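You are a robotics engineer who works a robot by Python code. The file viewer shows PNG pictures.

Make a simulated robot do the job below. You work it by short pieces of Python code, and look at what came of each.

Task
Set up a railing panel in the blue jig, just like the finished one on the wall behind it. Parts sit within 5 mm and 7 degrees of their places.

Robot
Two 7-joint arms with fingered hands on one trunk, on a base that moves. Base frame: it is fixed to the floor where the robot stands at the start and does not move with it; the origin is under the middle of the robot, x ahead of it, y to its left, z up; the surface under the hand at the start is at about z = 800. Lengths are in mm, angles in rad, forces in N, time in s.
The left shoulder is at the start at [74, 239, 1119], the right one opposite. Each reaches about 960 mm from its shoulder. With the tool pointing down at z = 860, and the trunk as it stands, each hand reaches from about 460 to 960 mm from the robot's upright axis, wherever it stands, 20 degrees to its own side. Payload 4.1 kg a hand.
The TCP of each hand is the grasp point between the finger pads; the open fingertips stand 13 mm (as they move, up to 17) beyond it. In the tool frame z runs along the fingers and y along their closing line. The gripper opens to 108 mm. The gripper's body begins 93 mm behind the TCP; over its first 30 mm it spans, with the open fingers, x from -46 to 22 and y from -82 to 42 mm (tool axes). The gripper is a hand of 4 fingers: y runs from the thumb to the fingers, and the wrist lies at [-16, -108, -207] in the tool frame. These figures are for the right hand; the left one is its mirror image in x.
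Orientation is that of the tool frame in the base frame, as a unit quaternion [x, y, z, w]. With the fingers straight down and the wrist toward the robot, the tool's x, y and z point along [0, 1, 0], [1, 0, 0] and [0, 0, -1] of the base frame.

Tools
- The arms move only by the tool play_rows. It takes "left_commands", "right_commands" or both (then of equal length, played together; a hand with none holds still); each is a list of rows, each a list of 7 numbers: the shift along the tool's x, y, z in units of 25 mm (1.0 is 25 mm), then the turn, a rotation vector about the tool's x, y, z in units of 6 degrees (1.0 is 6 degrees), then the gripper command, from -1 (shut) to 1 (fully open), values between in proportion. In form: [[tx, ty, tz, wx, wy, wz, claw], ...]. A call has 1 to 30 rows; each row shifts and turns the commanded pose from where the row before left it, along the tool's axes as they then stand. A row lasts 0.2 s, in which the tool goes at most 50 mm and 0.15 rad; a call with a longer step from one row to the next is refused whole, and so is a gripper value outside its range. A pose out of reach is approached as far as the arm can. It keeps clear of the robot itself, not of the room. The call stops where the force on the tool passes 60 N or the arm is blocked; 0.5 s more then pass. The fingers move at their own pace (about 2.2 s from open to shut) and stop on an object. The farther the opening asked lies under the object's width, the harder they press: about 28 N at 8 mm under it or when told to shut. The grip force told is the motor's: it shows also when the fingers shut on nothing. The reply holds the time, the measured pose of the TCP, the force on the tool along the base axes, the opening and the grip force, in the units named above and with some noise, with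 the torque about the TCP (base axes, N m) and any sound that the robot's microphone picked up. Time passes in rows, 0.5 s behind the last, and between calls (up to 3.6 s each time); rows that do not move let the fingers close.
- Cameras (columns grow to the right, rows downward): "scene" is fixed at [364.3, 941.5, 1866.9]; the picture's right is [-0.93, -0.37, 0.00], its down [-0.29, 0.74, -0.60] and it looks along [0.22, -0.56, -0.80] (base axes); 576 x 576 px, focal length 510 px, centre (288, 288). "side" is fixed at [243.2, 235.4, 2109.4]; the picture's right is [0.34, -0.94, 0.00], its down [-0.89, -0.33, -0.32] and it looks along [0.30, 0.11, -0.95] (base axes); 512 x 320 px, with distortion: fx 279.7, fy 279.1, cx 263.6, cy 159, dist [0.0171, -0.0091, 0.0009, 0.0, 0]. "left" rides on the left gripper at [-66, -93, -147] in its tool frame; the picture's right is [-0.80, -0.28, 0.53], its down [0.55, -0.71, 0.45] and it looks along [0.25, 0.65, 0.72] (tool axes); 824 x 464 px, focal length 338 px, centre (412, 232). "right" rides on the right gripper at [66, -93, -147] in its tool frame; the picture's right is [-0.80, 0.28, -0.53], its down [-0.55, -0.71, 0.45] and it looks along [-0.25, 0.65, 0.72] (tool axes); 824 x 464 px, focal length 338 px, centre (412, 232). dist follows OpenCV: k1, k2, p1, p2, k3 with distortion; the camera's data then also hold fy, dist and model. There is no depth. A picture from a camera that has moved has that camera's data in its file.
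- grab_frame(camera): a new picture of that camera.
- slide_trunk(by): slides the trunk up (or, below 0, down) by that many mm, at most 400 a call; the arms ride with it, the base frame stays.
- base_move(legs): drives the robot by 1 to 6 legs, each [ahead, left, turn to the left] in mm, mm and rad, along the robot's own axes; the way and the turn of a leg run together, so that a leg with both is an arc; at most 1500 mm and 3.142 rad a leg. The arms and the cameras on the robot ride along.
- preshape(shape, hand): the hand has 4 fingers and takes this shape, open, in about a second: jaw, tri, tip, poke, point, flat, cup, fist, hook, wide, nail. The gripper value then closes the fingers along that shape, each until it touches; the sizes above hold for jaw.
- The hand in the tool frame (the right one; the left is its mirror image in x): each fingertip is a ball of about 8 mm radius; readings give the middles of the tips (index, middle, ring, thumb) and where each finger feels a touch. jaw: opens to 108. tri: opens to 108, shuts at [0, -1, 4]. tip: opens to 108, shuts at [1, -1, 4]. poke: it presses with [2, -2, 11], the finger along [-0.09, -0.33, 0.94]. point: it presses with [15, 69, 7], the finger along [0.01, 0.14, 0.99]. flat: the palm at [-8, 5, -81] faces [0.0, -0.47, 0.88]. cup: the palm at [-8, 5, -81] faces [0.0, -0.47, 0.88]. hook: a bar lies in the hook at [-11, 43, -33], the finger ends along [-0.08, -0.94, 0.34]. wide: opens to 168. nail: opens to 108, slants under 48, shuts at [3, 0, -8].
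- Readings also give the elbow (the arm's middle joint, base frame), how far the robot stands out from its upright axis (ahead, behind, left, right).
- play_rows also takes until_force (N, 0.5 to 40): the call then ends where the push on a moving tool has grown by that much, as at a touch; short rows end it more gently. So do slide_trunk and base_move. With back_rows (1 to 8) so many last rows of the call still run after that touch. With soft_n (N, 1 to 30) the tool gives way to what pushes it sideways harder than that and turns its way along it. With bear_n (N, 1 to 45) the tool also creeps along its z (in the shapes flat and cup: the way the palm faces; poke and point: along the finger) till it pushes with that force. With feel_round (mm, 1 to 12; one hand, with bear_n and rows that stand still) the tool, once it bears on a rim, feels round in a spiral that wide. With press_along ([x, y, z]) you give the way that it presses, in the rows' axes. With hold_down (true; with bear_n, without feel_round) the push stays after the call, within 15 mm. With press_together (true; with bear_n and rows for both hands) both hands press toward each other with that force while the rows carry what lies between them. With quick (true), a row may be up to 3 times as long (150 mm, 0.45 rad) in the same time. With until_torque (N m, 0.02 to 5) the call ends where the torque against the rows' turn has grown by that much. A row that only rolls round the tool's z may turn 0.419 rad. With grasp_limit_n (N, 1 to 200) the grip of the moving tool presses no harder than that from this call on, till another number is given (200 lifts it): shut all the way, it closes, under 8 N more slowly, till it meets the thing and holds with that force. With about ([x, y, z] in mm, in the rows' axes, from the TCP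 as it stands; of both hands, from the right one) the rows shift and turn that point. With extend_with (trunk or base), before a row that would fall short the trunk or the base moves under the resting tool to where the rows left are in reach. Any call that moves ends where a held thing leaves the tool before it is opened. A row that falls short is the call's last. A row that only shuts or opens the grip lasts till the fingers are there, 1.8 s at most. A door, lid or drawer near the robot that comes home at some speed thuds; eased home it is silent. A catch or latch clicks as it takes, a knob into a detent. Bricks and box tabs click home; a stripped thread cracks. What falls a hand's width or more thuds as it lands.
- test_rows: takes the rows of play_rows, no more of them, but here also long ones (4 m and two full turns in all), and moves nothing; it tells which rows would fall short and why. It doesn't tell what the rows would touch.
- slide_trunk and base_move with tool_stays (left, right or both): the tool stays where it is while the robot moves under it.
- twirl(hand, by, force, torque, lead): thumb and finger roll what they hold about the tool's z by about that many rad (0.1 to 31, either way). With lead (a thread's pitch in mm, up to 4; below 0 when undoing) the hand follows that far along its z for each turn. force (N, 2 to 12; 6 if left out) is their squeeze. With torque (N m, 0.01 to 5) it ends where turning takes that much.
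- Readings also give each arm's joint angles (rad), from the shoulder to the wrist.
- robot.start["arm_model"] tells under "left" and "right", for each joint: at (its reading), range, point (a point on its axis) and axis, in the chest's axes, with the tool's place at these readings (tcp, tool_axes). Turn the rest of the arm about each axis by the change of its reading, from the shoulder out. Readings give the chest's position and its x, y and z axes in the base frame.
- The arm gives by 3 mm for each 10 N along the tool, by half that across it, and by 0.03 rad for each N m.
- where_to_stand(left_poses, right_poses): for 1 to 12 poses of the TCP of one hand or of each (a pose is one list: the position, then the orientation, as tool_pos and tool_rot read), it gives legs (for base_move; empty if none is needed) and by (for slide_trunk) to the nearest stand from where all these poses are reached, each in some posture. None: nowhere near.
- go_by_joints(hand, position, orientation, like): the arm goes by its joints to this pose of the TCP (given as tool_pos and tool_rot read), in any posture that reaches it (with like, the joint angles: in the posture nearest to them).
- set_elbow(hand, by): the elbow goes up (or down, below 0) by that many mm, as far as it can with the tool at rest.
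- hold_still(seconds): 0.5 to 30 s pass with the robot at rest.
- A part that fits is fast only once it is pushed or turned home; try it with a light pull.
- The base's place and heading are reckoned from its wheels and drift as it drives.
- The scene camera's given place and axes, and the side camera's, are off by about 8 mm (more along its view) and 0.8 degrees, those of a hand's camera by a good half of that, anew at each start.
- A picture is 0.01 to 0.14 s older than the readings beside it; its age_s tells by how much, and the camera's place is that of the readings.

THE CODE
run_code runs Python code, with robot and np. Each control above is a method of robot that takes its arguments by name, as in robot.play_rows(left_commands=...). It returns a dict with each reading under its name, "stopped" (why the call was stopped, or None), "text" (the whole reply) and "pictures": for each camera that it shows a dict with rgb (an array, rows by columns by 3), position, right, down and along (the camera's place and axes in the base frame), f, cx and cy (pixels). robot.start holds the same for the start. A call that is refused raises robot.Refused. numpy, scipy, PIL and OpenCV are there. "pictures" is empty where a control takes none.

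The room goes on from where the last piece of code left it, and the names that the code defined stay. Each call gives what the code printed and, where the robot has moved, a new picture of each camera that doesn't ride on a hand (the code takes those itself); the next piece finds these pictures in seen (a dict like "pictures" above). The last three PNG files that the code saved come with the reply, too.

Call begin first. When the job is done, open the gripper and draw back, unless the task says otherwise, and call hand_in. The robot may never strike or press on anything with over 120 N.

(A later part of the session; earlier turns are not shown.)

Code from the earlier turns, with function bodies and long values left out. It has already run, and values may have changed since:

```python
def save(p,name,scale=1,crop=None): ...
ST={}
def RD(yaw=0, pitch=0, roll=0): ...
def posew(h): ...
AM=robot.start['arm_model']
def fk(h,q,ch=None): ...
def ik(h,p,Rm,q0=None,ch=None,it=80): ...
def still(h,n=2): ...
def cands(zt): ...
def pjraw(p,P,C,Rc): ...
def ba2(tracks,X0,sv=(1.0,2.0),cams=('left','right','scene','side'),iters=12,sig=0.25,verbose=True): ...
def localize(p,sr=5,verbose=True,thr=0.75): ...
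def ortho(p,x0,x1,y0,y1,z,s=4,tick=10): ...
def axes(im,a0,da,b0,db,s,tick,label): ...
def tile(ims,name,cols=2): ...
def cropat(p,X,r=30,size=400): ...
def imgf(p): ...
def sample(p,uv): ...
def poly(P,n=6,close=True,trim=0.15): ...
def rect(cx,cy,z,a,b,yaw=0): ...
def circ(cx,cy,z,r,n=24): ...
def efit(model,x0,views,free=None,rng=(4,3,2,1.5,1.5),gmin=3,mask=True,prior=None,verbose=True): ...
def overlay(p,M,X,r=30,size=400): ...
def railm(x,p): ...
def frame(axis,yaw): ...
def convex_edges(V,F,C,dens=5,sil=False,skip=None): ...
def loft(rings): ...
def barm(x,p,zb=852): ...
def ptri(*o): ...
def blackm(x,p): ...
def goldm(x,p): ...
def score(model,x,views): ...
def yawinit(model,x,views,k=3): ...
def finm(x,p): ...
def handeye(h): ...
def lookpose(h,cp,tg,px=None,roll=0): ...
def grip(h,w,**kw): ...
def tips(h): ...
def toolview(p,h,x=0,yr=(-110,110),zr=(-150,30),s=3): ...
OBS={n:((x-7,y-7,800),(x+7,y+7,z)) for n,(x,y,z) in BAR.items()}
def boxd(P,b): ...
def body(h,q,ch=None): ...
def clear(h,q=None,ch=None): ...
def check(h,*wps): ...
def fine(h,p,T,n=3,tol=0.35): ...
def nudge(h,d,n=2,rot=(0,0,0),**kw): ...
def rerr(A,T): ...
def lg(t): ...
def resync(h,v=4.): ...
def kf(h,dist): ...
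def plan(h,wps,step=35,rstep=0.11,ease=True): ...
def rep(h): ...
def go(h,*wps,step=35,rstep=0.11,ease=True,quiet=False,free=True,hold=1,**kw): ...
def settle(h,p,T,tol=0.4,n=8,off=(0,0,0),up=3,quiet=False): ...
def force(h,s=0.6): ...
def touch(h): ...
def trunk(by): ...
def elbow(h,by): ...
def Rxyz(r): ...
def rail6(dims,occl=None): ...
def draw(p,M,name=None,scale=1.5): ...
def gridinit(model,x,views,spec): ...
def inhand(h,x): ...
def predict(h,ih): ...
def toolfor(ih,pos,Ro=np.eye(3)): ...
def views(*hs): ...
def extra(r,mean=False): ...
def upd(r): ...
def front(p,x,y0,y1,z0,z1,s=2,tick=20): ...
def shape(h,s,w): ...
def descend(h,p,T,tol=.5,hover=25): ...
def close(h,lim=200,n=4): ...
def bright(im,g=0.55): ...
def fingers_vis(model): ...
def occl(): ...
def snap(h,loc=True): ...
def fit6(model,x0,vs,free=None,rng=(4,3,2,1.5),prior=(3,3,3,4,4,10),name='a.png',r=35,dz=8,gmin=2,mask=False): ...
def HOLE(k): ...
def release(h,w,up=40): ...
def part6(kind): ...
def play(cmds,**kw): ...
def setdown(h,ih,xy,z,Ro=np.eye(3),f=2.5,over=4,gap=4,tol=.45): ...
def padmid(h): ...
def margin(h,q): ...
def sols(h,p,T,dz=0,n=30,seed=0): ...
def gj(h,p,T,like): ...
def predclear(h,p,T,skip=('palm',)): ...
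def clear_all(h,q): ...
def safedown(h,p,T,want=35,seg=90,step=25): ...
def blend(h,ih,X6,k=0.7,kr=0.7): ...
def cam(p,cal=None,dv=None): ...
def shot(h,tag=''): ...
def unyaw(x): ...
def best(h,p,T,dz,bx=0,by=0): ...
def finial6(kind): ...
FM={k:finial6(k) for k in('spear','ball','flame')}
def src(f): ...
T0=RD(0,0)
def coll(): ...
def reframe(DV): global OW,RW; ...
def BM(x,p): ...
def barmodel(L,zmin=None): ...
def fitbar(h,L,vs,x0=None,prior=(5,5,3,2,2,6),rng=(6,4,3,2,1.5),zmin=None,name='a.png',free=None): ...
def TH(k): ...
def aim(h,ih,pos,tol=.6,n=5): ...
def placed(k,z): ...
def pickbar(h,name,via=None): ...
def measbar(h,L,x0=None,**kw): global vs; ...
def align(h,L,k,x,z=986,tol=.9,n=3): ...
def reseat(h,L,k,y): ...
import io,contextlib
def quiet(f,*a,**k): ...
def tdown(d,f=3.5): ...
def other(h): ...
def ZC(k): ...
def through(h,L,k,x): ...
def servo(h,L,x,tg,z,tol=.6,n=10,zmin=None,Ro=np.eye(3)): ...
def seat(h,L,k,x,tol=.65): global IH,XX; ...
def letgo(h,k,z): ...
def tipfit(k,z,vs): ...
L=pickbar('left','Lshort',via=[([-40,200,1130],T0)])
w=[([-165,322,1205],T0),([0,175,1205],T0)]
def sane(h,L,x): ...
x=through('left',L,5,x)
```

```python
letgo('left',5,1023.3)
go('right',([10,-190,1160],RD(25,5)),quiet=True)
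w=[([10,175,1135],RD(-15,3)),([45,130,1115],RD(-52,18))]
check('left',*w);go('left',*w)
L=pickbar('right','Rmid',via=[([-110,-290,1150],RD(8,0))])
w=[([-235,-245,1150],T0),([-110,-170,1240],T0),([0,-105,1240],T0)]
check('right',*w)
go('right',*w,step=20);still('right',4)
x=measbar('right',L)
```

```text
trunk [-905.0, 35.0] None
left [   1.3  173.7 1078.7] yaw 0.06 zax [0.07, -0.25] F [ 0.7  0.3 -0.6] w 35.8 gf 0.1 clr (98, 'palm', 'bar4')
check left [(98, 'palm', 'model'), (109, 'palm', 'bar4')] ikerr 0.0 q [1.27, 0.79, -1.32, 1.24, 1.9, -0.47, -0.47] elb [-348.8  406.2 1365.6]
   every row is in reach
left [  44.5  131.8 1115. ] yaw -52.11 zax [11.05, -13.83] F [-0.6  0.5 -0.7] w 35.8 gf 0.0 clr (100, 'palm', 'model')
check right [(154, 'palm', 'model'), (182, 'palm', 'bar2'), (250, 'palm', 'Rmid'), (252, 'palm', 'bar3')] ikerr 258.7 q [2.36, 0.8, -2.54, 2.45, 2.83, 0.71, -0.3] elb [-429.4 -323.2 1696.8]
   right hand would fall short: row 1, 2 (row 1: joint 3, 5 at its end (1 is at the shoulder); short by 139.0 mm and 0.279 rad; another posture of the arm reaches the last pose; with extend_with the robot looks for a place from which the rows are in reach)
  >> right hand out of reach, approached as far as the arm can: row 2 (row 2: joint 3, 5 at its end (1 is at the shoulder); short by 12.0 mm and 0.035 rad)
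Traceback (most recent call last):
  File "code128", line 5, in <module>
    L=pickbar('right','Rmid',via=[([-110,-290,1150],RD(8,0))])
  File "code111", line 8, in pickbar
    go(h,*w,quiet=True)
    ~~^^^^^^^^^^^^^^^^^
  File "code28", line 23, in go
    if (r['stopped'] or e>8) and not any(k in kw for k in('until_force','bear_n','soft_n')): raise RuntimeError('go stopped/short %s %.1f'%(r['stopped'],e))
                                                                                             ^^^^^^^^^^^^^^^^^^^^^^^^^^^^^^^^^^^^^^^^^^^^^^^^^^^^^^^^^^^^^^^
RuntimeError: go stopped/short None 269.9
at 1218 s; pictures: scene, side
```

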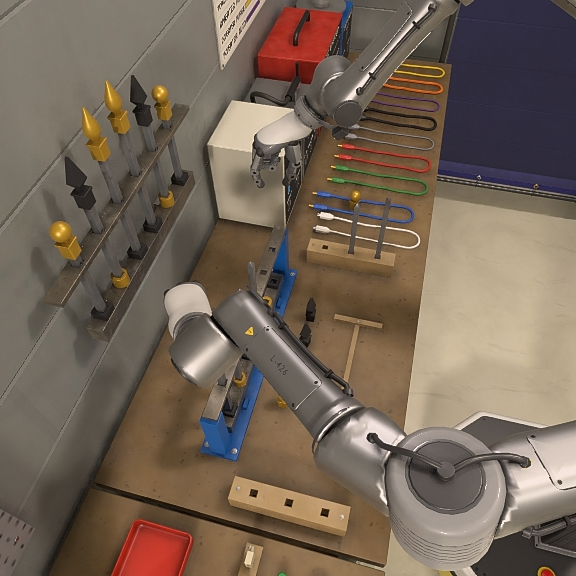

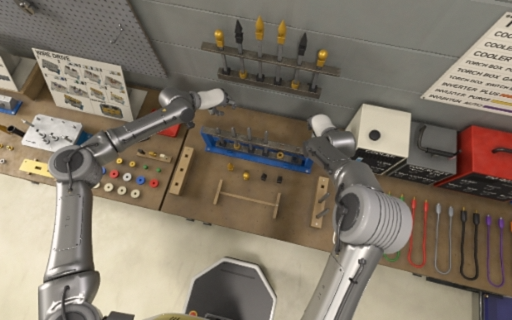

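```python
rep('right');print(ST['right_joint angles'],AM['right']['range'],clear('right'))
p,T=posew('right')
o=sols('right',[-40,-250,1220],RD(10,0))
```

```text
right [  -2.2 -203.9 1156.7] yaw 23.46 zax [3.9, 2.95] F [ 0.5 -0.3  0.2] w 36.5 gf 0.0 clr (138, 'palm', 'model')
[2.054, 0.634, -2.592, 1.543, 2.667, 0.051, -0.042] [[-1.15192, 2.96706], [-0.40143, 2.56563], [-2.56563, 2.56563], [0.03491, 2.51327], [-2.86234, 2.86234], [-2.00713, 2.00713], [-3.00197, 3.00197]] [(138, 'palm', 'model'), (177, 'palm', 'cooler'), (195, 'palm', 'wall')]
0 [0.95, 0.01, 0.31, 1.59, -0.01, -1.85, -0.18] [-371.9 -201.7 1192. ] m 0.16 (149, 'upper', 'Rmid')
0 [0.85, 0.49, -0.22, 1.7, 0.56, -1.72, 0.36] [-388.3 -369.2 1204.6] m 0.28 (139, 'upper', 'Rmid')
0 [1.09, -0.16, 0.61, 1.54, -0.3, -1.8, -0.44] [-366.2 -131.8 1226.6] m 0.21 (168, 'palm', 'model')
0 [0.92, 0.79, -0.55, 1.75, 0.82, -1.5, 0.63] [-398.7 -452.1 1271.3] m 0.51 (168, 'palm', 'model')
0 [1.13, 1.03, -0.97, 1.78, 1.01, -1.22, 0.84] [-406.4 -497.2 1367.4] m 0.73 (168, 'palm', 'model')
0 [1.31, 1.12, -1.27, 1.8, 1.09, -1.04, 0.94] [-408.9 -502.8 1426.7] m 0.72 (168, 'palm', 'model')
0 [1.76, 1.13, -1.94, 1.81, 1.17, -0.68, 1.14] [-408.6 -473.4 1537.7] m 0.63 (168, 'palm', 'model')
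at 1218 s; pictures: none, as the robot has not moved
```

```python
def jpath(h,p,T,like):
    q1,e1,e2,pts=ik(h,p,T,like,it=25);q0=np.array(ST[h+'_joint angles']);w=[]
    for t in np.linspace(0,1,9):
        q=q0+(q1-q0)*t;a,A,_,_=fk(h,q);w.append(clear(h,q)[0]);print(np.round(a),np.round(np.degrees(A[:2,2])),w[-1])
    return min(w)[0]
if jpath('right',[-40,-250,1220],RD(10,0),[1.6,1.13,-1.7,1.81,1.15,-.8,1.05])>60:
    gj('right',[-40,-250,1220],RD(10,0),[1.6,1.13,-1.7,1.81,1.15,-.8,1.05])
```

```text
[  -5. -204. 1159.] [4. 3.] (138, 'palm', 'model')
[ -35. -181. 1136.] [-4.  6.] (154, 'palm', 'model')
[ -59. -165. 1125.] [-9.  7.] (154, 'palm', 'bar2')
[ -75. -159. 1123.] [-13.   7.] (148, 'palm', 'bar2')
[ -82. -161. 1128.] [-15.   6.] (152, 'palm', 'bar2')
[ -81. -171. 1140.] [-14.   5.] (167, 'palm', 'bar2')
[ -71. -189. 1159.] [-11.   3.] (178, 'palm', 'model')
[ -57. -216. 1185.] [-6.  2.] (173, 'palm', 'model')
[ -40. -250. 1220.] [0. 0.] (168, 'palm', 'model')
gj [1.54, 1.15, -1.61, 1.81, 1.14, -0.86, 1.04] 0.0 [-409.6 -494.2 1485.4]
right [ -38.6 -249.5 1219.2] yaw 9.83 zax [-0.25, 0.07] F [0.  0.1 0.2] w 36.5 gf 0.0 clr (171, 'palm', 'model')
[1.524, 1.157, -1.571, 1.813, 1.141, -0.883, 1.033]
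at 1221 s; pictures: scene, side
```

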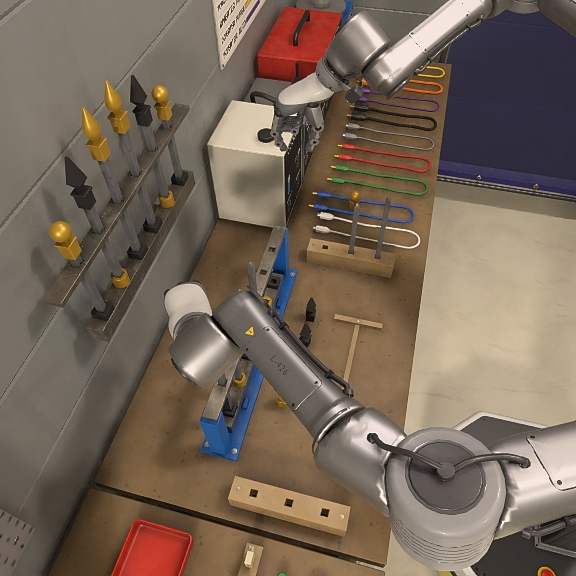

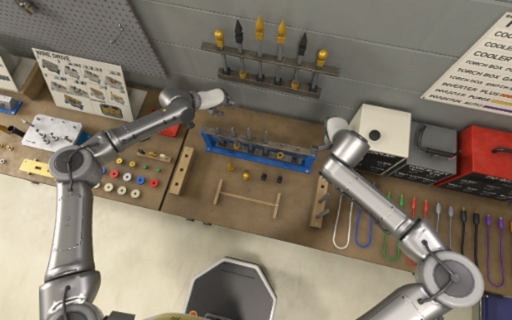

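```python
_check=check
def check(h,*wps):
    b=io.StringIO()
    with contextlib.redirect_stdout(b): c=_check(h,*wps)
    print(b.getvalue().rstrip())
    if 'every row is in reach' not in b.getvalue(): raise RuntimeError('not in reach')
    return c
L=pickbar('right','Rmid',via=[([-140,-300,1160],RD(4,0))])
w=[([-235,-245,1150],T0),([-110,-170,1240],T0),([0,-105,1240],T0)]
check('right',*w)
go('right',*w,step=20);still('right',4)
x=measbar('right',L)
```

```text
check right [(106, 'palm', 'Rmid'), (160, 'palm', 'Rshort'), (190, 'palm', 'cooler'), (202, 'palm', 'model')] ikerr 0.0 q [1.07, 1.51, -1.54, 2.37, 0.52, -0.98, 1.54] elb [-544.2 -595.8 1432.6]
   every row is in reach
predclear (101, 'wrist', 'Rmid')
loc 306 right 33 med 0.18 dv [ 0.1 -0.5 -0.1 -0.8 -0.3 -0.3]
[-239.23, -324.85, -240.94, -323.88, 1058.2, 0.01, 12.0, 10.0, 1.5] n 28 mad 0.11
settle n 2 e [-0.26, -0.33, 1.3] right [-241.3 -324.3 1039.5] yaw 0.06 zax [0.09, 0.08] F [ 0.8  0.5 -0.5] w 36.5 gf 0.1 clr (40, 'palm', 'Rmid')
right [-241.5 -323.7 1038.5] yaw 0.06 zax [0.09, 0.08] F [ 1.1 -0.4  0.9] w 9.0 gf 20.0 clr (39, 'palm', 'Rmid')
  tips [[2.1, 12.2, 3.9], [-9.0, -0.9, -62.6], [-27.8, -4.0, -71.6], [1.4, -10.1, 3.2]] touch [[0.8, 7.0, 4.1], None, None, [0.5, -4.7, 3.0]]
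F [ 0.4  0.3 -2.7]
right [-241.6 -322.6 1098.9] yaw 0.06 zax [0.09, 0.08] F [-0.3  0.1 -2.8] w 8.8 gf 19.9 clr (95, 'palm', 'Rmid')
check right [(130, 'palm', 'model'), (171, 'palm', 'Rshort'), (187, 'palm', 'wall'), (223, 'palm', 'bar2')] ikerr 0.0 q [1.52, 0.77, -1.41, 1.58, 1.04, -1.19, 1.27] elb [-331.7 -381.6 1450.1]
   every row is in reach
right [   2.4 -107.4 1237.4] yaw 0.06 zax [0.0, 0.0] F [-0.5  0.2 -2. ] w 8.7 gf 20.5 clr (133, 'palm', 'model')
loc 307 right 32 med 0.11 dv [-0.2  0.1  0.1  0.8  0.4  1.2]
loc 308 left 17 med 0.11 dv [ 0.   0.2 -0.6  0.1  0.7  0.1]
coarse [  -0.6 -105.4 1011.3    0.5    1.     0. ]
[-0.99, -104.68, 1010.98, 0.63, 0.81, 2.28] n 138 mad 0.19
  top [   2.5 -107.3 1257.1] tcp [   2.4 -107.4 1237.5]
at 1248 s; pictures: scene, side, a.png
```

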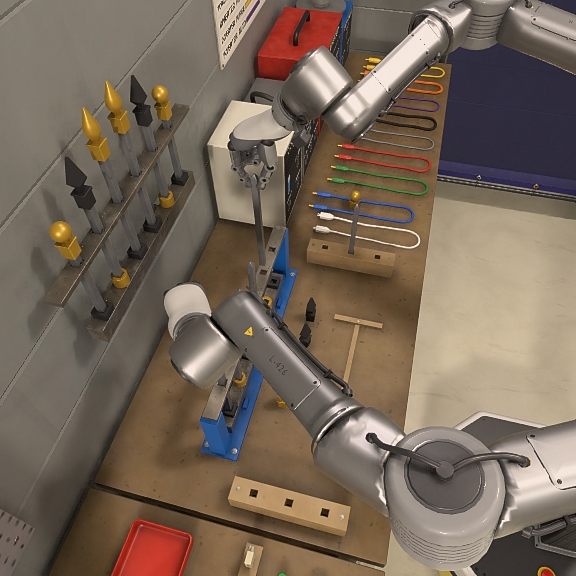

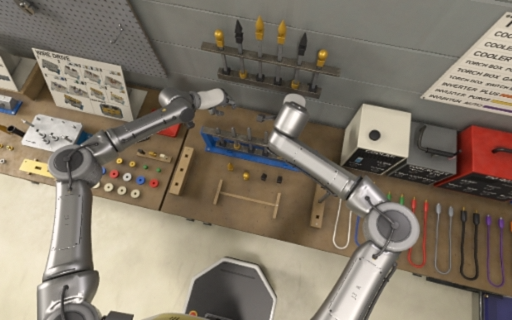

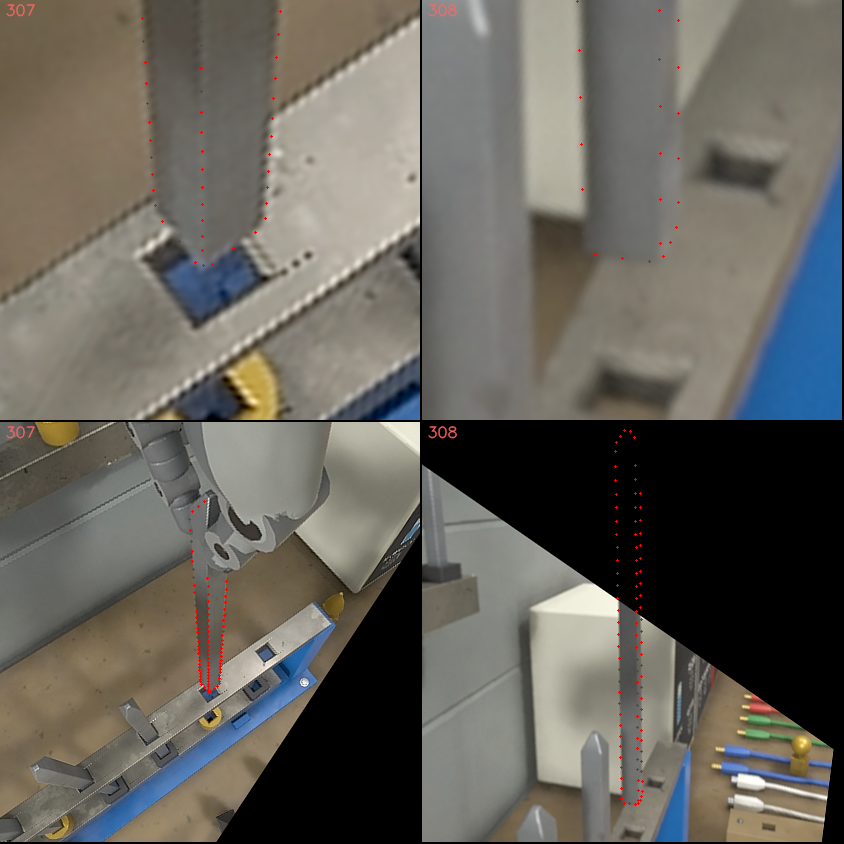

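```python
x=servo('right',L,x,TH(1)[:2],987,tol=.9);sane('right',L,x)
x=through('right',L,1,x);sane('right',L,x)
y=seat('right',L,1,x);rep('right');rep('left')
```

```text
0 2 pred [0.1 0.8] seen [-0.6  2.5] z 987.8 [0.7 0.5 1.5]
1 0 pred [-0.7 -0.2] seen [-0.2  0.8] z 986.6 [ 0.2 -0.1  0.9]
loc 313 right 22 med 0.13 dv [ 0.3 -0.4  0.6  0.7 -0.5 -0.6]
loc 314 left 17 med 0.19 dv [-0.  -0.5  0.1 -0.4  0.1 -0.2]
[-1.1, -103.73, 883.36, 0.39, 0.35, 0.31] n 121 mad 0.19
  top [   0.4 -105.4 1129.5] tcp [  -0.3 -105.6 1107.5]
  collar err [-0.9  1.1]
0 1 pred [ 0.2 -0. ] seen [-0.2  1.1] z 876.5 [0.2 0.  0.3]
1 1 pred [0.3 0.3] seen [-0.2  0.7] z 875.6 [ 0.4 -0.1 -0.1]
2 2 pred [-1.3 -0.7] seen [-0.4  0.4] z 875.3 [-0.2  0.1 -0.2]
  >> stopped: the force on the tool changed by as much as was asked; the commanded pose is now the measured one
foot [   0.8 -105.   814.9   -0.2    0.1   -0.2] F [-0.1 -0.5 -0.9]
loc 321 right 19 med 0.10 dv [ 0.3 -0.1  1.   0.6 -0.8 -0.9]
loc 322 left 19 med 0.18 dv [ 0.2 -1.3  0.2 -0.6  0.4 -1. ]
right [  -0.5 -103.1 1040.1] yaw -3.21 zax [1.85, -3.09] F [ 0.1 -0.3 -0.6] w 8.7 gf 20.6 clr (49, 'palm', 'bar2')
left [  42.4  130.6 1070.3] yaw -52.00 zax [11.09, -13.92] F [ 1.  -0.6  0.3] w 35.8 gf 0.0 clr (75, 'palm', 'bar4')
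at 1278 s; pictures: scene, side, a.png
```

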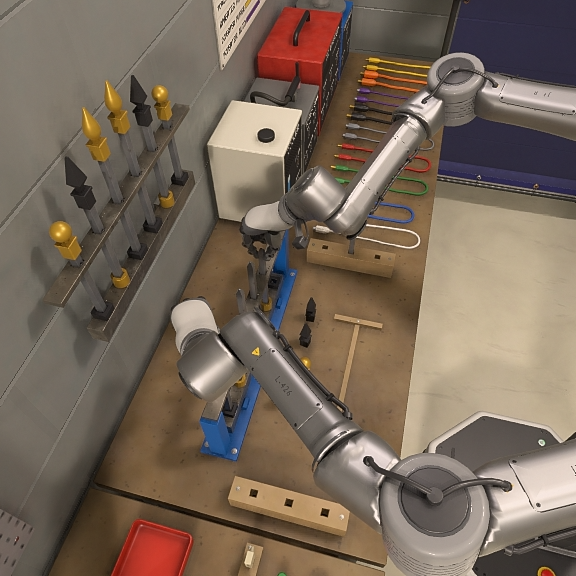

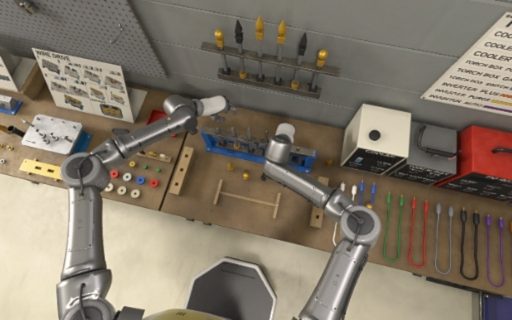

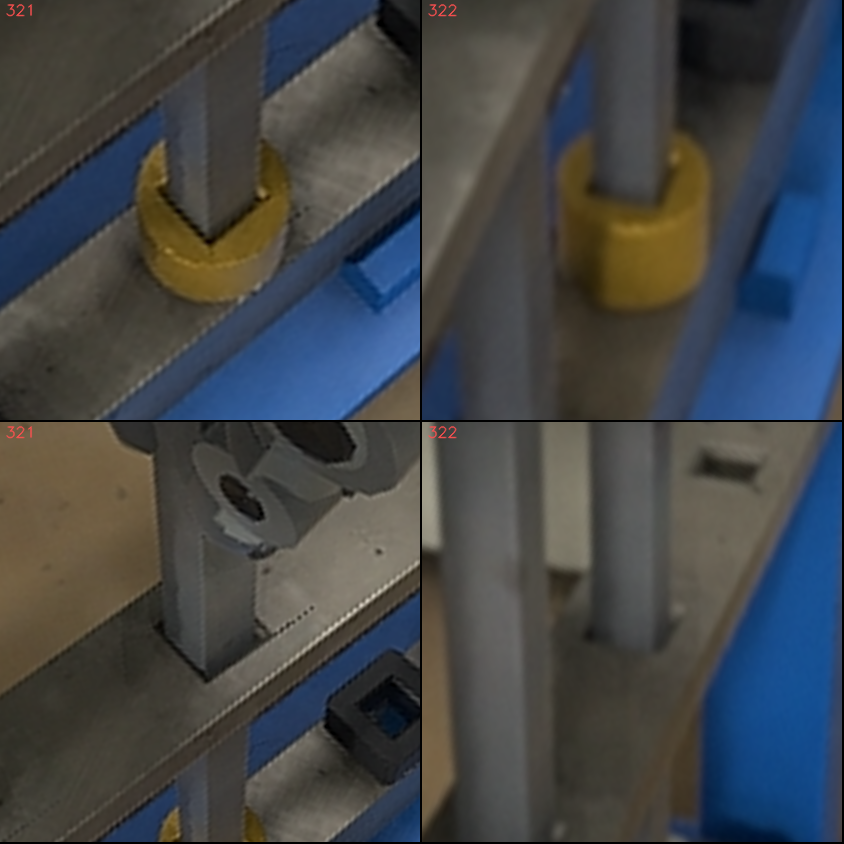

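```python
letgo('right',1,1058.2)
go('left',([15,125,1150],RD(-52,18)))
L=pickbar('right','Rshort',via=[([-40,-200,1130],T0)])
w=[([-165,-322,1205],T0),([0,-175,1205],T0)]
check('right',*w)
go('right',*w,step=20);still('right',4)
x=measbar('right',L)
```

```text
trunk [-914.0, 26.0] None
right [  -0.4 -102.9 1115.6] yaw 0.15 zax [0.16, -0.01] F [0.4 0.1 0.6] w 34.4 gf 0.0 clr (100, 'palm', 'bar2')
left [  14.9  124.1 1150.2] yaw -51.99 zax [10.95, -13.85] F [-0.6 -1.1 -1.1] w 35.8 gf 0.1 clr (131, 'palm', 'model')
check right [(106, 'palm', 'Rshort'), (120, 'palm', 'bar1'), (123, 'palm', 'bar2'), (149, 'palm', 'cooler')] ikerr 0.0 q [1.0, 1.34, -1.45, 2.12, 0.55, -0.92, 1.44] elb [-501.1 -574.6 1393.9]
   every row is in reach
predclear (101, 'wrist', 'Rshort')
loc 323 right 21 med 0.17 dv [ 0.3 -0.3  0.   0.7 -0.6  1.2]
[-169.24, -324.8, -171.21, -323.79, 1023.3, -0.16, 12.0, 10.0, 1.5] n 28 mad 0.12
settle n 6 e [0.55, 0.45, 1.2] right [-170.8 -323.6 1004.5] yaw -0.10 zax [0.16, -0.01] F [0.1 0.5 0. ] w 34.4 gf 0.1 clr (39, 'palm', 'Rshort')
right [-170.8 -323.8 1004.1] yaw -0.10 zax [0.16, -0.01] F [-0.2 -1.  -0.1] w 4.1 gf 19.8 clr (39, 'palm', 'Rshort')
  tips [[0.9, 7.4, 4.6], [-9.1, -3.4, -62.6], [-27.6, -4.9, -70.8], [0.2, -13.9, 3.2]] touch [[1.5, 2.8, 5.6], None, None, [0.2, -8.9, 3.0]]
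Traceback (most recent call last):
  File "code133", line 3, in <module>
    L=pickbar('right','Rshort',via=[([-40,-200,1130],T0)])
  File "code111", line 17, in pickbar
    if t[0] is None or t[3] is None or abs(ST[h+'_width']-8.5)>3: raise RuntimeError('grip?')
                                                                  ^^^^^^^^^^^^^^^^^^^^^^^^^^^
RuntimeError: grip?
at 1300 s; pictures: scene, side
```

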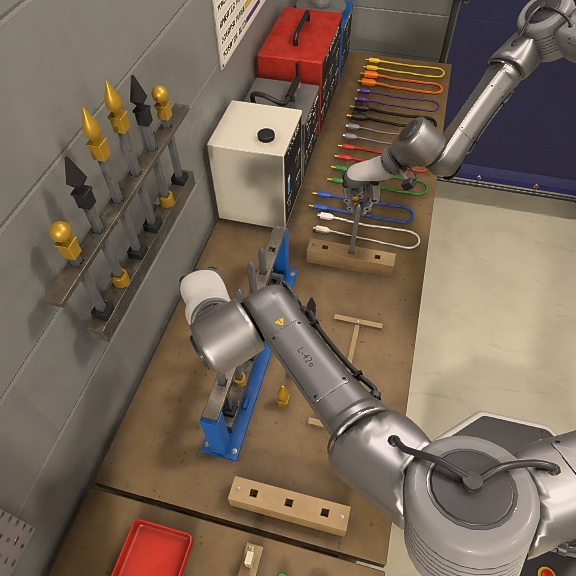

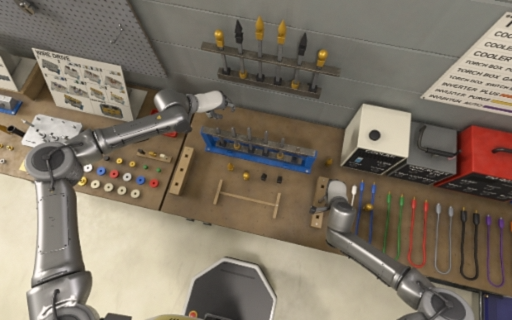

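```python
h='right';L=1023.3-812
p0=posew(h)[0].copy();resync(h,.5)
go(h,(p0+[3,-.5,15],T0),step=3,quiet=True);print(force(h)[0],ST['right_touch'])
go(h,(p0+[3,-.5,60],T0),step=7);OBS.pop('Rshort')
w=[([-165,-322,1205],T0),([0,-175,1205],T0)]
check('right',*w)
go('right',*w,step=20);still('right',4)
x=measbar('right',L)
```

```text
[ 0.2  0.4 -2.3] [[1.4, 2.4, 5.2], None, None, [0.0, -9.2, 2.7]]
right [-168.5 -324.6 1063.8] yaw 0.38 zax [-0.25, -0.07] F [ 0.2  0.3 -2.5] w 3.7 gf 20.0 clr (94, 'palm', 'Rshort')
check right [(130, 'palm', 'model'), (171, 'palm', 'cooler'), (187, 'palm', 'wall'), (243, 'palm', 'toprail')] ikerr 0.0 q [1.41, 0.88, -1.42, 1.62, 0.98, -1.09, 1.23] elb [-354.3 -428.8 1436.9]
   every row is in reach
right [   0.4 -176.6 1204.7] yaw -0.26 zax [0.09, 0.08] F [ 0.4 -0.  -0.8] w 3.5 gf 20.2 clr (134, 'palm', 'model')
loc 324 right 30 med 0.12 dv [ 0.3 -0.2  1.4  0.9 -1.3  1. ]
loc 325 left 18 med 0.11 dv [ 0.8 -1.2  0.7 -1.9 -1.2 -0.5]
coarse [  -9.4 -175.9 1013.4    0.     2.4    0. ]
[-9.77, -175.07, 1012.68, 0.69, 2.21, 2.12] n 149 mad 0.19
  top [  -1.6 -177.5 1223.8] tcp [   0.6 -176.2 1204.7]
at 1313 s; pictures: scene, side, a.png
```

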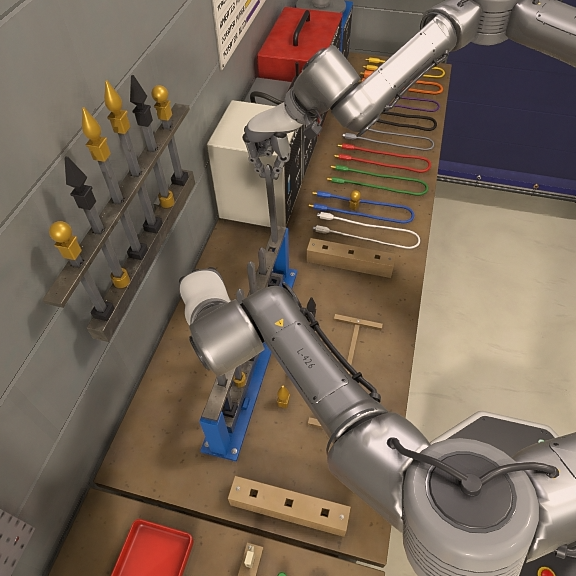

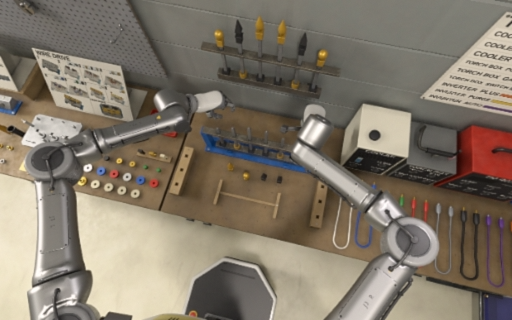

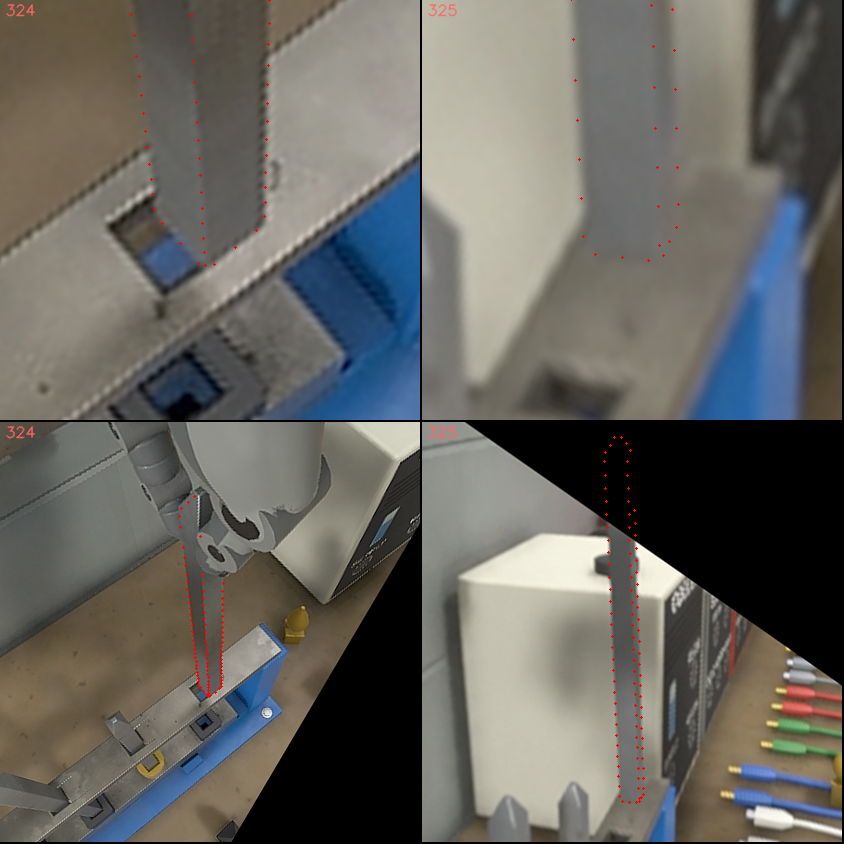

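```python
x=servo('right',L,x,TH(0)[:2],987,tol=.9);sane('right',L,x)
x=through('right',L,0,x);sane('right',L,x)
y=seat('right',L,0,x);rep('right');rep('left')
```

```text
0 0 pred [ 0.2 -0.4] seen [0.1 1.8] z 987.1 [0.3 0.3 1.6]
1 0 pred [-0.2 -0.3] seen [-1.1 -1.1] z 986.1 [0.1 0.4 0.9]
2 1 pred [0.7 1. ] seen [0.4 0.6] z 988.7 [-0.  -0.   0.2]
loc 332 right 17 med 0.12 dv [ 0.5 -0.6  0.1  0.  -0.5 -1.4]
loc 333 left 17 med 0.14 dv [ 0.9 -0.7 -0.2 -0.8 -0.1  0.4]
[-0.1, -175.95, 877.04, -1.12, -0.51, 3.55] n 105 mad 0.18
  top [  -2.1 -171.9 1088.3] tcp [   0.2 -172.  1066.8]
  collar err [-0.1 -1.4]
0 2 pred [-0.1 -1.1] seen [-1.1  1.5] z 868.7 [ 0.2 -0.1  2. ]
1 2 pred [-0.9 -1. ] seen [-3.1  1.9] z 868.8 [ 1.   1.  -0.8]
2 2 pred [1.4 0.9] seen [-1.3 -0.4] z 868.0 [ 0.   0.5 -0.5]
3 2 pred [0.  0.8] seen [-1.5  0.2] z 867.2 [-0.2  0.6 -0. ]
4 2 pred [-1.6  0.5] seen [-0.1  0.1] z 869.4 [-0.5 -0.2 -0.4]
  >> stopped: the force on the tool changed by as much as was asked; the commanded pose is now the measured one
foot [   1.4 -175.7  817.4   -0.5   -0.2   -0.4] F [-0.1  0.1 -1.2]
loc 344 right 11 med 0.15 dv [-0.2 -0.2  1.4  0.5 -0.7 -0.3]
loc 345 left 17 med 0.15 dv [ 0.7 -0.6  0.6 -0.4 -0.5 -1.3]
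right [   2.2 -173.7 1007.1] yaw -4.27 zax [4.5, -1.49] F [-0.1  0.1 -1.1] w 2.8 gf 19.8 clr (49, 'palm', 'bar1')
left [  15.5  123.7 1111. ] yaw -52.10 zax [10.94, -13.86] F [ 0.7 -0.2  0.5] w 35.8 gf 0.1 clr (104, 'palm', 'bar4')
at 1354 s; pictures: scene, side, a.png
```

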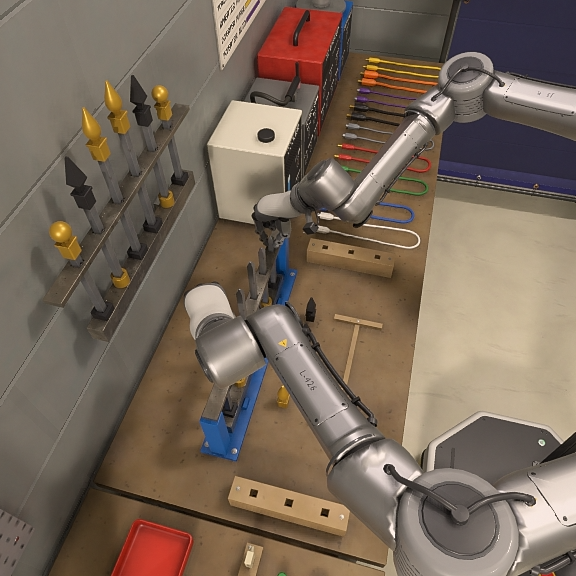

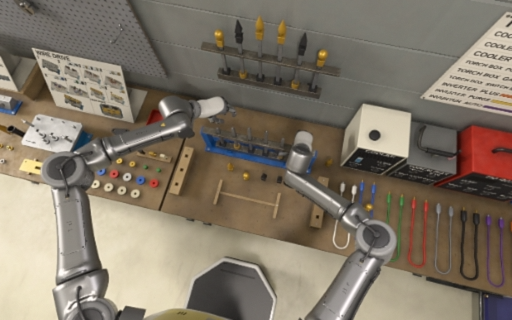

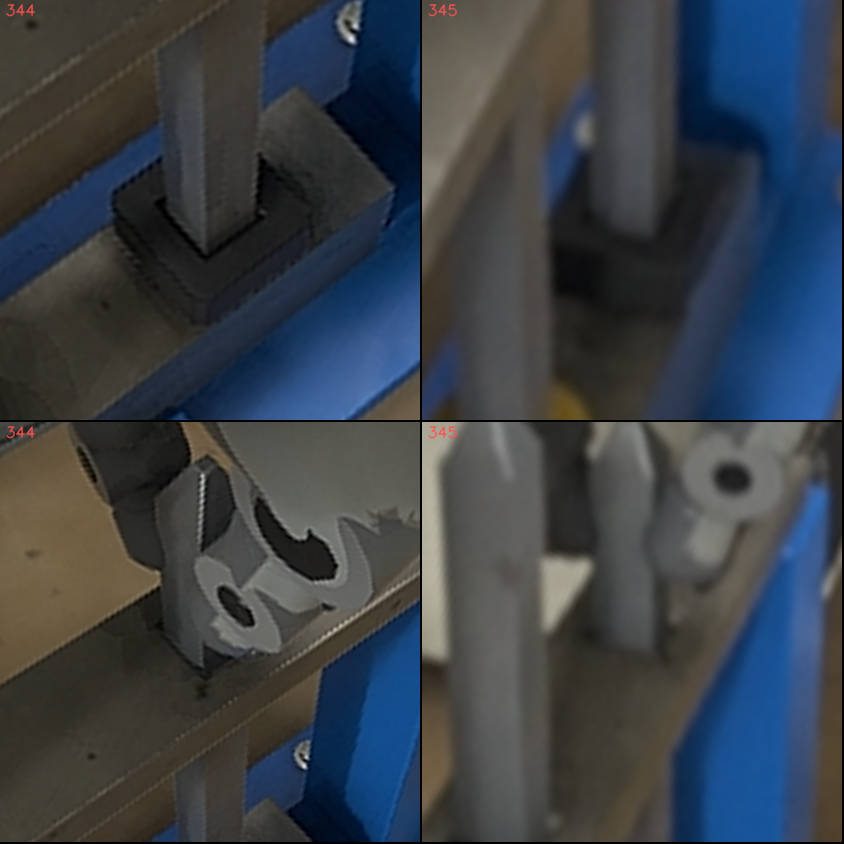

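```python
letgo('right',0,1023.3)
w=[([-20,-200,1140],RD(15,10)),([-40,-170,1150],RD(38,20))];check('right',*w);go('right',*w)
w=[([-40,170,1150],RD(-38,20))];check('left',*w);go('left',*w)
vs=views('left','right');save(vs[0],'b.png',1.3);save(vs[1],'c.png',1.3)
TZ=[1023.3,1058.2,1093,1093,1058.2,1023.3];BP={}
def fitplaced(k,vs,name=None):
    m=fingers_vis(barmodel(TZ[k]-812,ZC(k)+3));x=efit(m,BP.get(k,np.r_[HOLE(k)[:2],812,0,0,0]),vs,rng=(3,2,1.5),prior=(1,1,3,.6,.6,3),mask=True,gmin=2,verbose=False)
    top=x[:3]+Rxyz(x[3:6])@[0,0,TZ[k]-812];print(k,x,'top',top);BP[k]=x;return [overlay(p,m(x,p),top-[0,0,15],25,250) for p in vs]
ims=[fitplaced(k,vs) for k in range(6)];tile([i[0] for i in ims]+[i[1] for i in ims],'a.png',6)
```

```text
trunk [-907.0, 33.0] None
right [   2.6 -173.1 1080.7] yaw -0.10 zax [0.32, -0.02] F [ 0.3  0.2 -0.5] w 38.8 gf 0.0 clr (99, 'palm', 'bar1')
check right [(131, 'palm', 'bar1'), (138, 'palm', 'bar0'), (164, 'palm', 'model')] ikerr 0.0 q [1.2, 1.09, -1.49, 1.77, 0.61, -0.32, 0.97] elb [-414.8 -508.8 1386.9]
   every row is in reach
right [ -39.5 -170.8 1150.8] yaw 38.17 zax [15.31, 11.88] F [ 0.1 -0.3  0. ] w 38.8 gf 0.1 clr (174, 'palm', 'bar1')
check left [(160, 'palm', 'model'), (163, 'palm', 'bar4'), (174, 'palm', 'bar5')] ikerr 0.0 q [1.1, 1.08, -1.32, 1.79, 0.76, -0.4, 0.76] elb [-425.   505.5 1362.3]
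   every row is in reach
left [ -39.5  172.  1149.8] yaw -38.09 zax [15.46, -12.13] F [-0.   0.5  0.3] w 35.8 gf 0.1 clr (172, 'palm', 'bar4')
loc 346 left 8 med 0.27 dv [ 1.1 -0.5  1.5 -1.3 -1.4 -0.6]
loc 347 right 19 med 0.21 dv [ 0.3  0.1  1.2  2.1 -1.  -0.2]
0 [  -0.7 -175.2  815.8   -0.1    0.1   -1.9] top [  -0.4 -174.9 1027.1]
1 [  -0.4 -105.4  815.6   -0.1    0.    -0.6] top [  -0.4 -104.8 1061.8]
2 [ -0.3 -35.3 815.7  -0.   -0.1   0.4] top [  -0.6  -35.2 1096.7]
3 [ -0.4  34.5 816.2  -0.1  -0.1   0.9] top [  -0.8   34.9 1097.2]
4 [ -0.1 104.2 816.3  -0.1  -0.2  -0.4] top [  -0.9  104.8 1062.4]
5 [ -0.5 173.2 816.3  -0.4  -0.   -0.4] top [  -0.6  174.8 1027.6]
at 1363 s; pictures: scene, side, b.png, c.png, a.png
```

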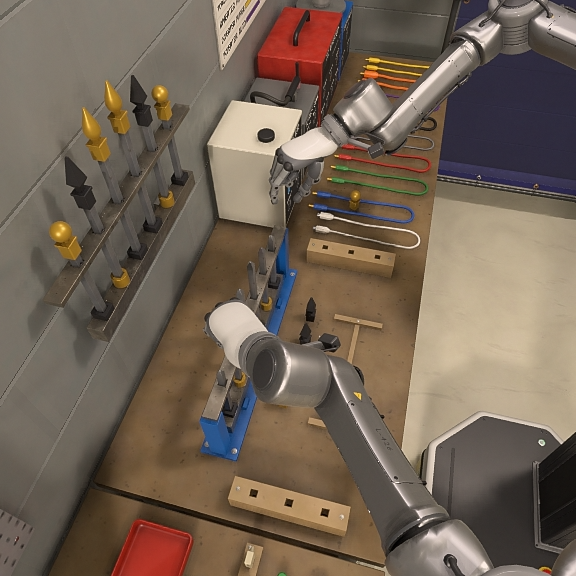

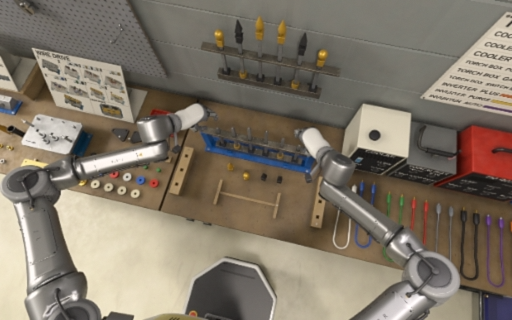

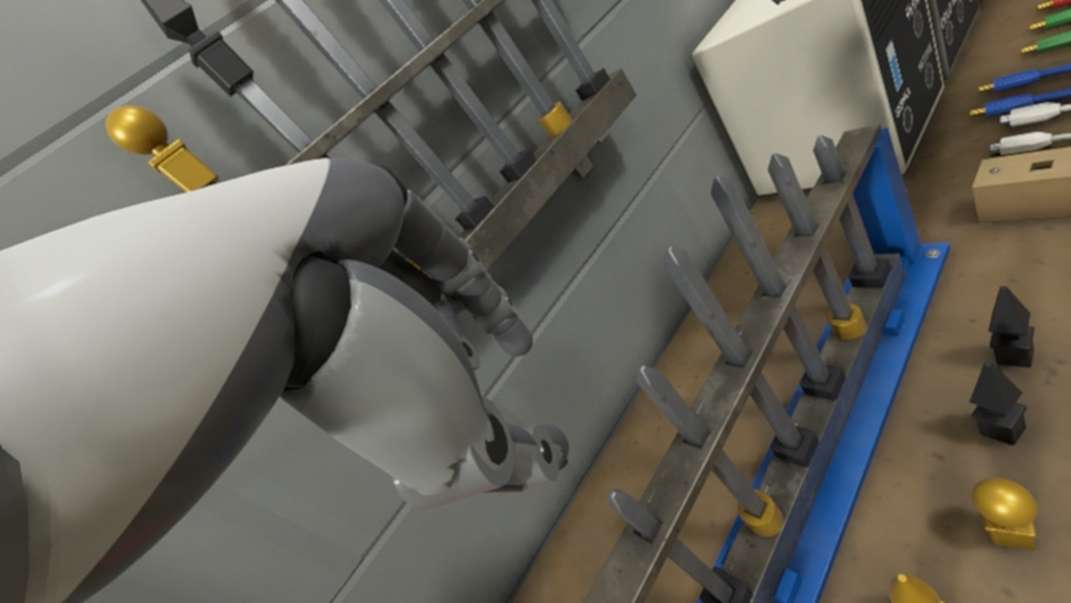

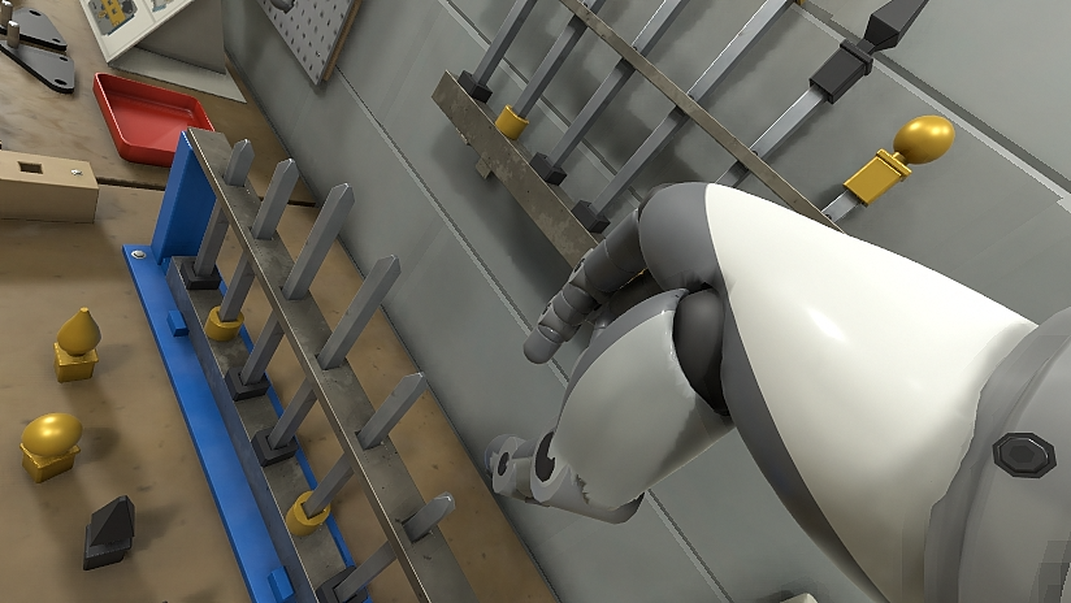

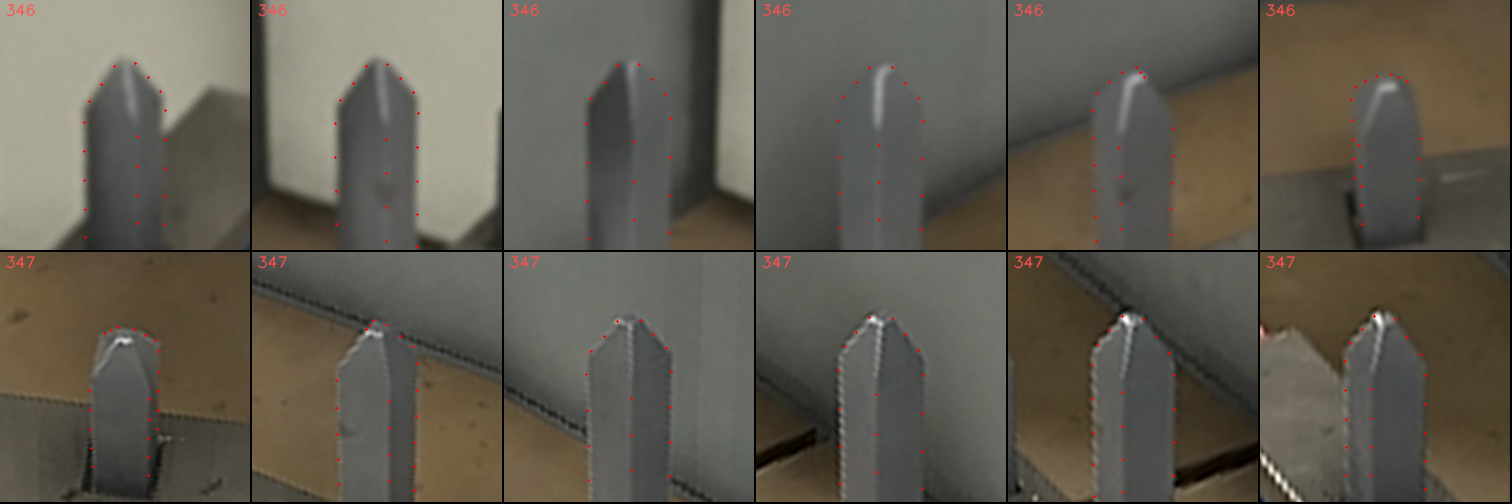

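```python
for k in range(6): placed(k,TZ[k]+4)
OBS['rackR']=((-275,-345,800),(-65,-304,849));OBS['rackL']=((-275,304,800),(-65,345,849));OBS['jig']=((-20,-230,800),(20,230,872))
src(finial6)
FIN={'sp1':('spear',[-107.1,-127.1,3]),'sp2':('spear',[-111.6,-52.9,-11.6]),'ball1':('ball',[-128,26.6,15.1]),'fl1':('flame',[-101.3,110.4,.1]),'ball2':('ball',[-142.5,-542.9,-27.8]),'fl2':('flame',[26.6,-337,-43.2])}
for n,(kd,(a,b,c)) in FIN.items():
    OBS[n]=((a-13,b-13,800),(a+13,b+13,802+(63 if kd=='ball' else 86)))
a,b,c=FIN['ball1'][1]
check('right',([-60,-230,1130],RD(30,0)),([-90,-210,1030],RD(35,0)))
check('left',([-100,120,1130],RD(-10,0)),([a,b,1050],RD(c,0)),([a,b,930],RD(c,0)),([a,b,817.5],RD(c,0)))
```

```text
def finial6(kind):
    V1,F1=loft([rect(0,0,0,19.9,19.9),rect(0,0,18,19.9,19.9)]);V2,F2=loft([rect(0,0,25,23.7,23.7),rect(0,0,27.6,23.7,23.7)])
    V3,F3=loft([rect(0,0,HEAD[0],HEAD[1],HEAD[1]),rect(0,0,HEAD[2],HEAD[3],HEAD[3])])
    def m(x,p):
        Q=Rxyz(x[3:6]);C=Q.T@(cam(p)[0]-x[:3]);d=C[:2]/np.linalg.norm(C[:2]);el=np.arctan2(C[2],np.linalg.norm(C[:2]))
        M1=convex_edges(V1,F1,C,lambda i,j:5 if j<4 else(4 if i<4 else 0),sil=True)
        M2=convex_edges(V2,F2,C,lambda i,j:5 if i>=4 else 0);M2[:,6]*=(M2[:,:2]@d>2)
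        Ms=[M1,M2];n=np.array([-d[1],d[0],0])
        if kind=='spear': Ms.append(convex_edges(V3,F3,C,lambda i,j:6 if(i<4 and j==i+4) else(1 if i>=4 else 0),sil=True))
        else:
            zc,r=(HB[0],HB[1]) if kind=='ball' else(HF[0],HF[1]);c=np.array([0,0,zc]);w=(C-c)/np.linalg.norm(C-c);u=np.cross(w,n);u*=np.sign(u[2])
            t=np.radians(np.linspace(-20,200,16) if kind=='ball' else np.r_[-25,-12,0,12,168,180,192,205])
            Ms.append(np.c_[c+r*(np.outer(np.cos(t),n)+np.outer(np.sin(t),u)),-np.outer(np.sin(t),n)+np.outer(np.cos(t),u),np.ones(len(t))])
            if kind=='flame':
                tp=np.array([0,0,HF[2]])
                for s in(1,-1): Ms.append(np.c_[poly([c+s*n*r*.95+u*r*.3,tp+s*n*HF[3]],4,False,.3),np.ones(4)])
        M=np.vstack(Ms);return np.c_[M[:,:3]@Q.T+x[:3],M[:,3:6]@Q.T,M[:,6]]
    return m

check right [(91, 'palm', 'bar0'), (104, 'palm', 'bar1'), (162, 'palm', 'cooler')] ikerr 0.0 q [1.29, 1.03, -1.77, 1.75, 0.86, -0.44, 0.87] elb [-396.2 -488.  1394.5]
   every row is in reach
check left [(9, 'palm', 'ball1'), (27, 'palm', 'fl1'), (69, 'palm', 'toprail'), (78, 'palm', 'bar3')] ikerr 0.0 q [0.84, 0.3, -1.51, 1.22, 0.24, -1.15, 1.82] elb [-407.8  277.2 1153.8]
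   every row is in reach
at 1363 s; pictures: scene, side
```

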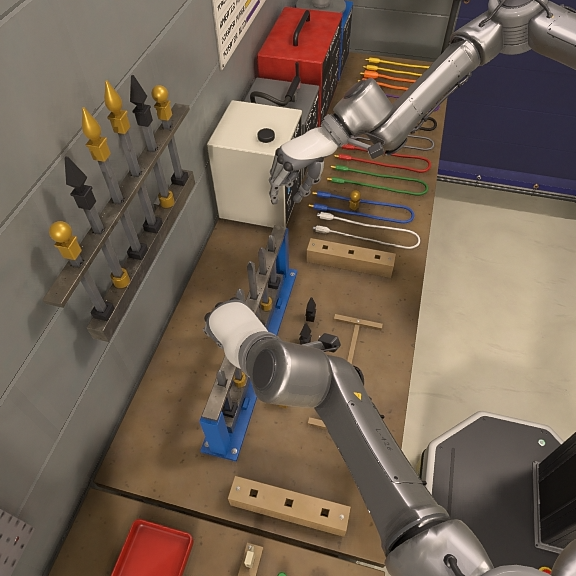

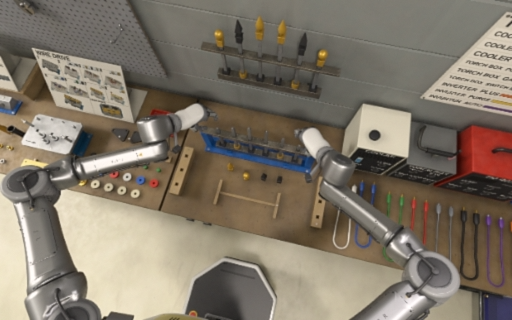

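```python
go('right',([-60,-230,1130],RD(30,0)),([-90,-210,1030],RD(35,0)))
shape('left','tri',44)
go('left',([-100,120,1130],RD(-10,0)),([a,b,1050],RD(c,0)),quiet=True);safedown('left',[a,b,915],RD(c,0))
def measfin(n,hs=('left','right'),name='a.png'):
    global vs
    kd,(a,b,c)=FIN[n];vs=views(*hs);f=fit6(FM[kd],np.r_[a,b,802.2,0,0,c],vs,free=[0,1,5],rng=(3,2,1.5,1.5),name=name,r=50,dz=35)
    FIN[n]=(kd,[f[0],f[1],f[5]]);return f
f=measfin('ball1');print(ST['left_fingertips'])
```

```text
right [ -91.3 -209.2 1029.6] yaw 35.00 zax [-0.41, -0.02] F [-0.2  0.6 -0.7] w 38.8 gf 0.1 clr (95, 'palm', 'bar0')
left [-128.5   27.7  914.6] yaw 15.27 zax [-0.02, 0.32] F [ 0.1 -0.3  0. ] w 44.2 gf 0.0 clr (77, 'palm', 'toprail')
loc 348 left 11 med 0.08 dv [ 1.4  0.1  0.3 -0.3 -0.1 -0.4]
loc 349 right 15 med 0.27 dv [ 1.   0.5 -0.9  0.3 -0.8 -2.8]
[-127.8, 26.34, 802.2, 0.0, 0.0, 15.25] n 86 mad 0.30
[[-9.3, 29.8, 3.9], [8.2, 30.7, 3.6], [27.3, -8.6, -60.2], [2.7, -30.4, 2.8]]
at 1375 s; pictures: scene, side, a.png
```

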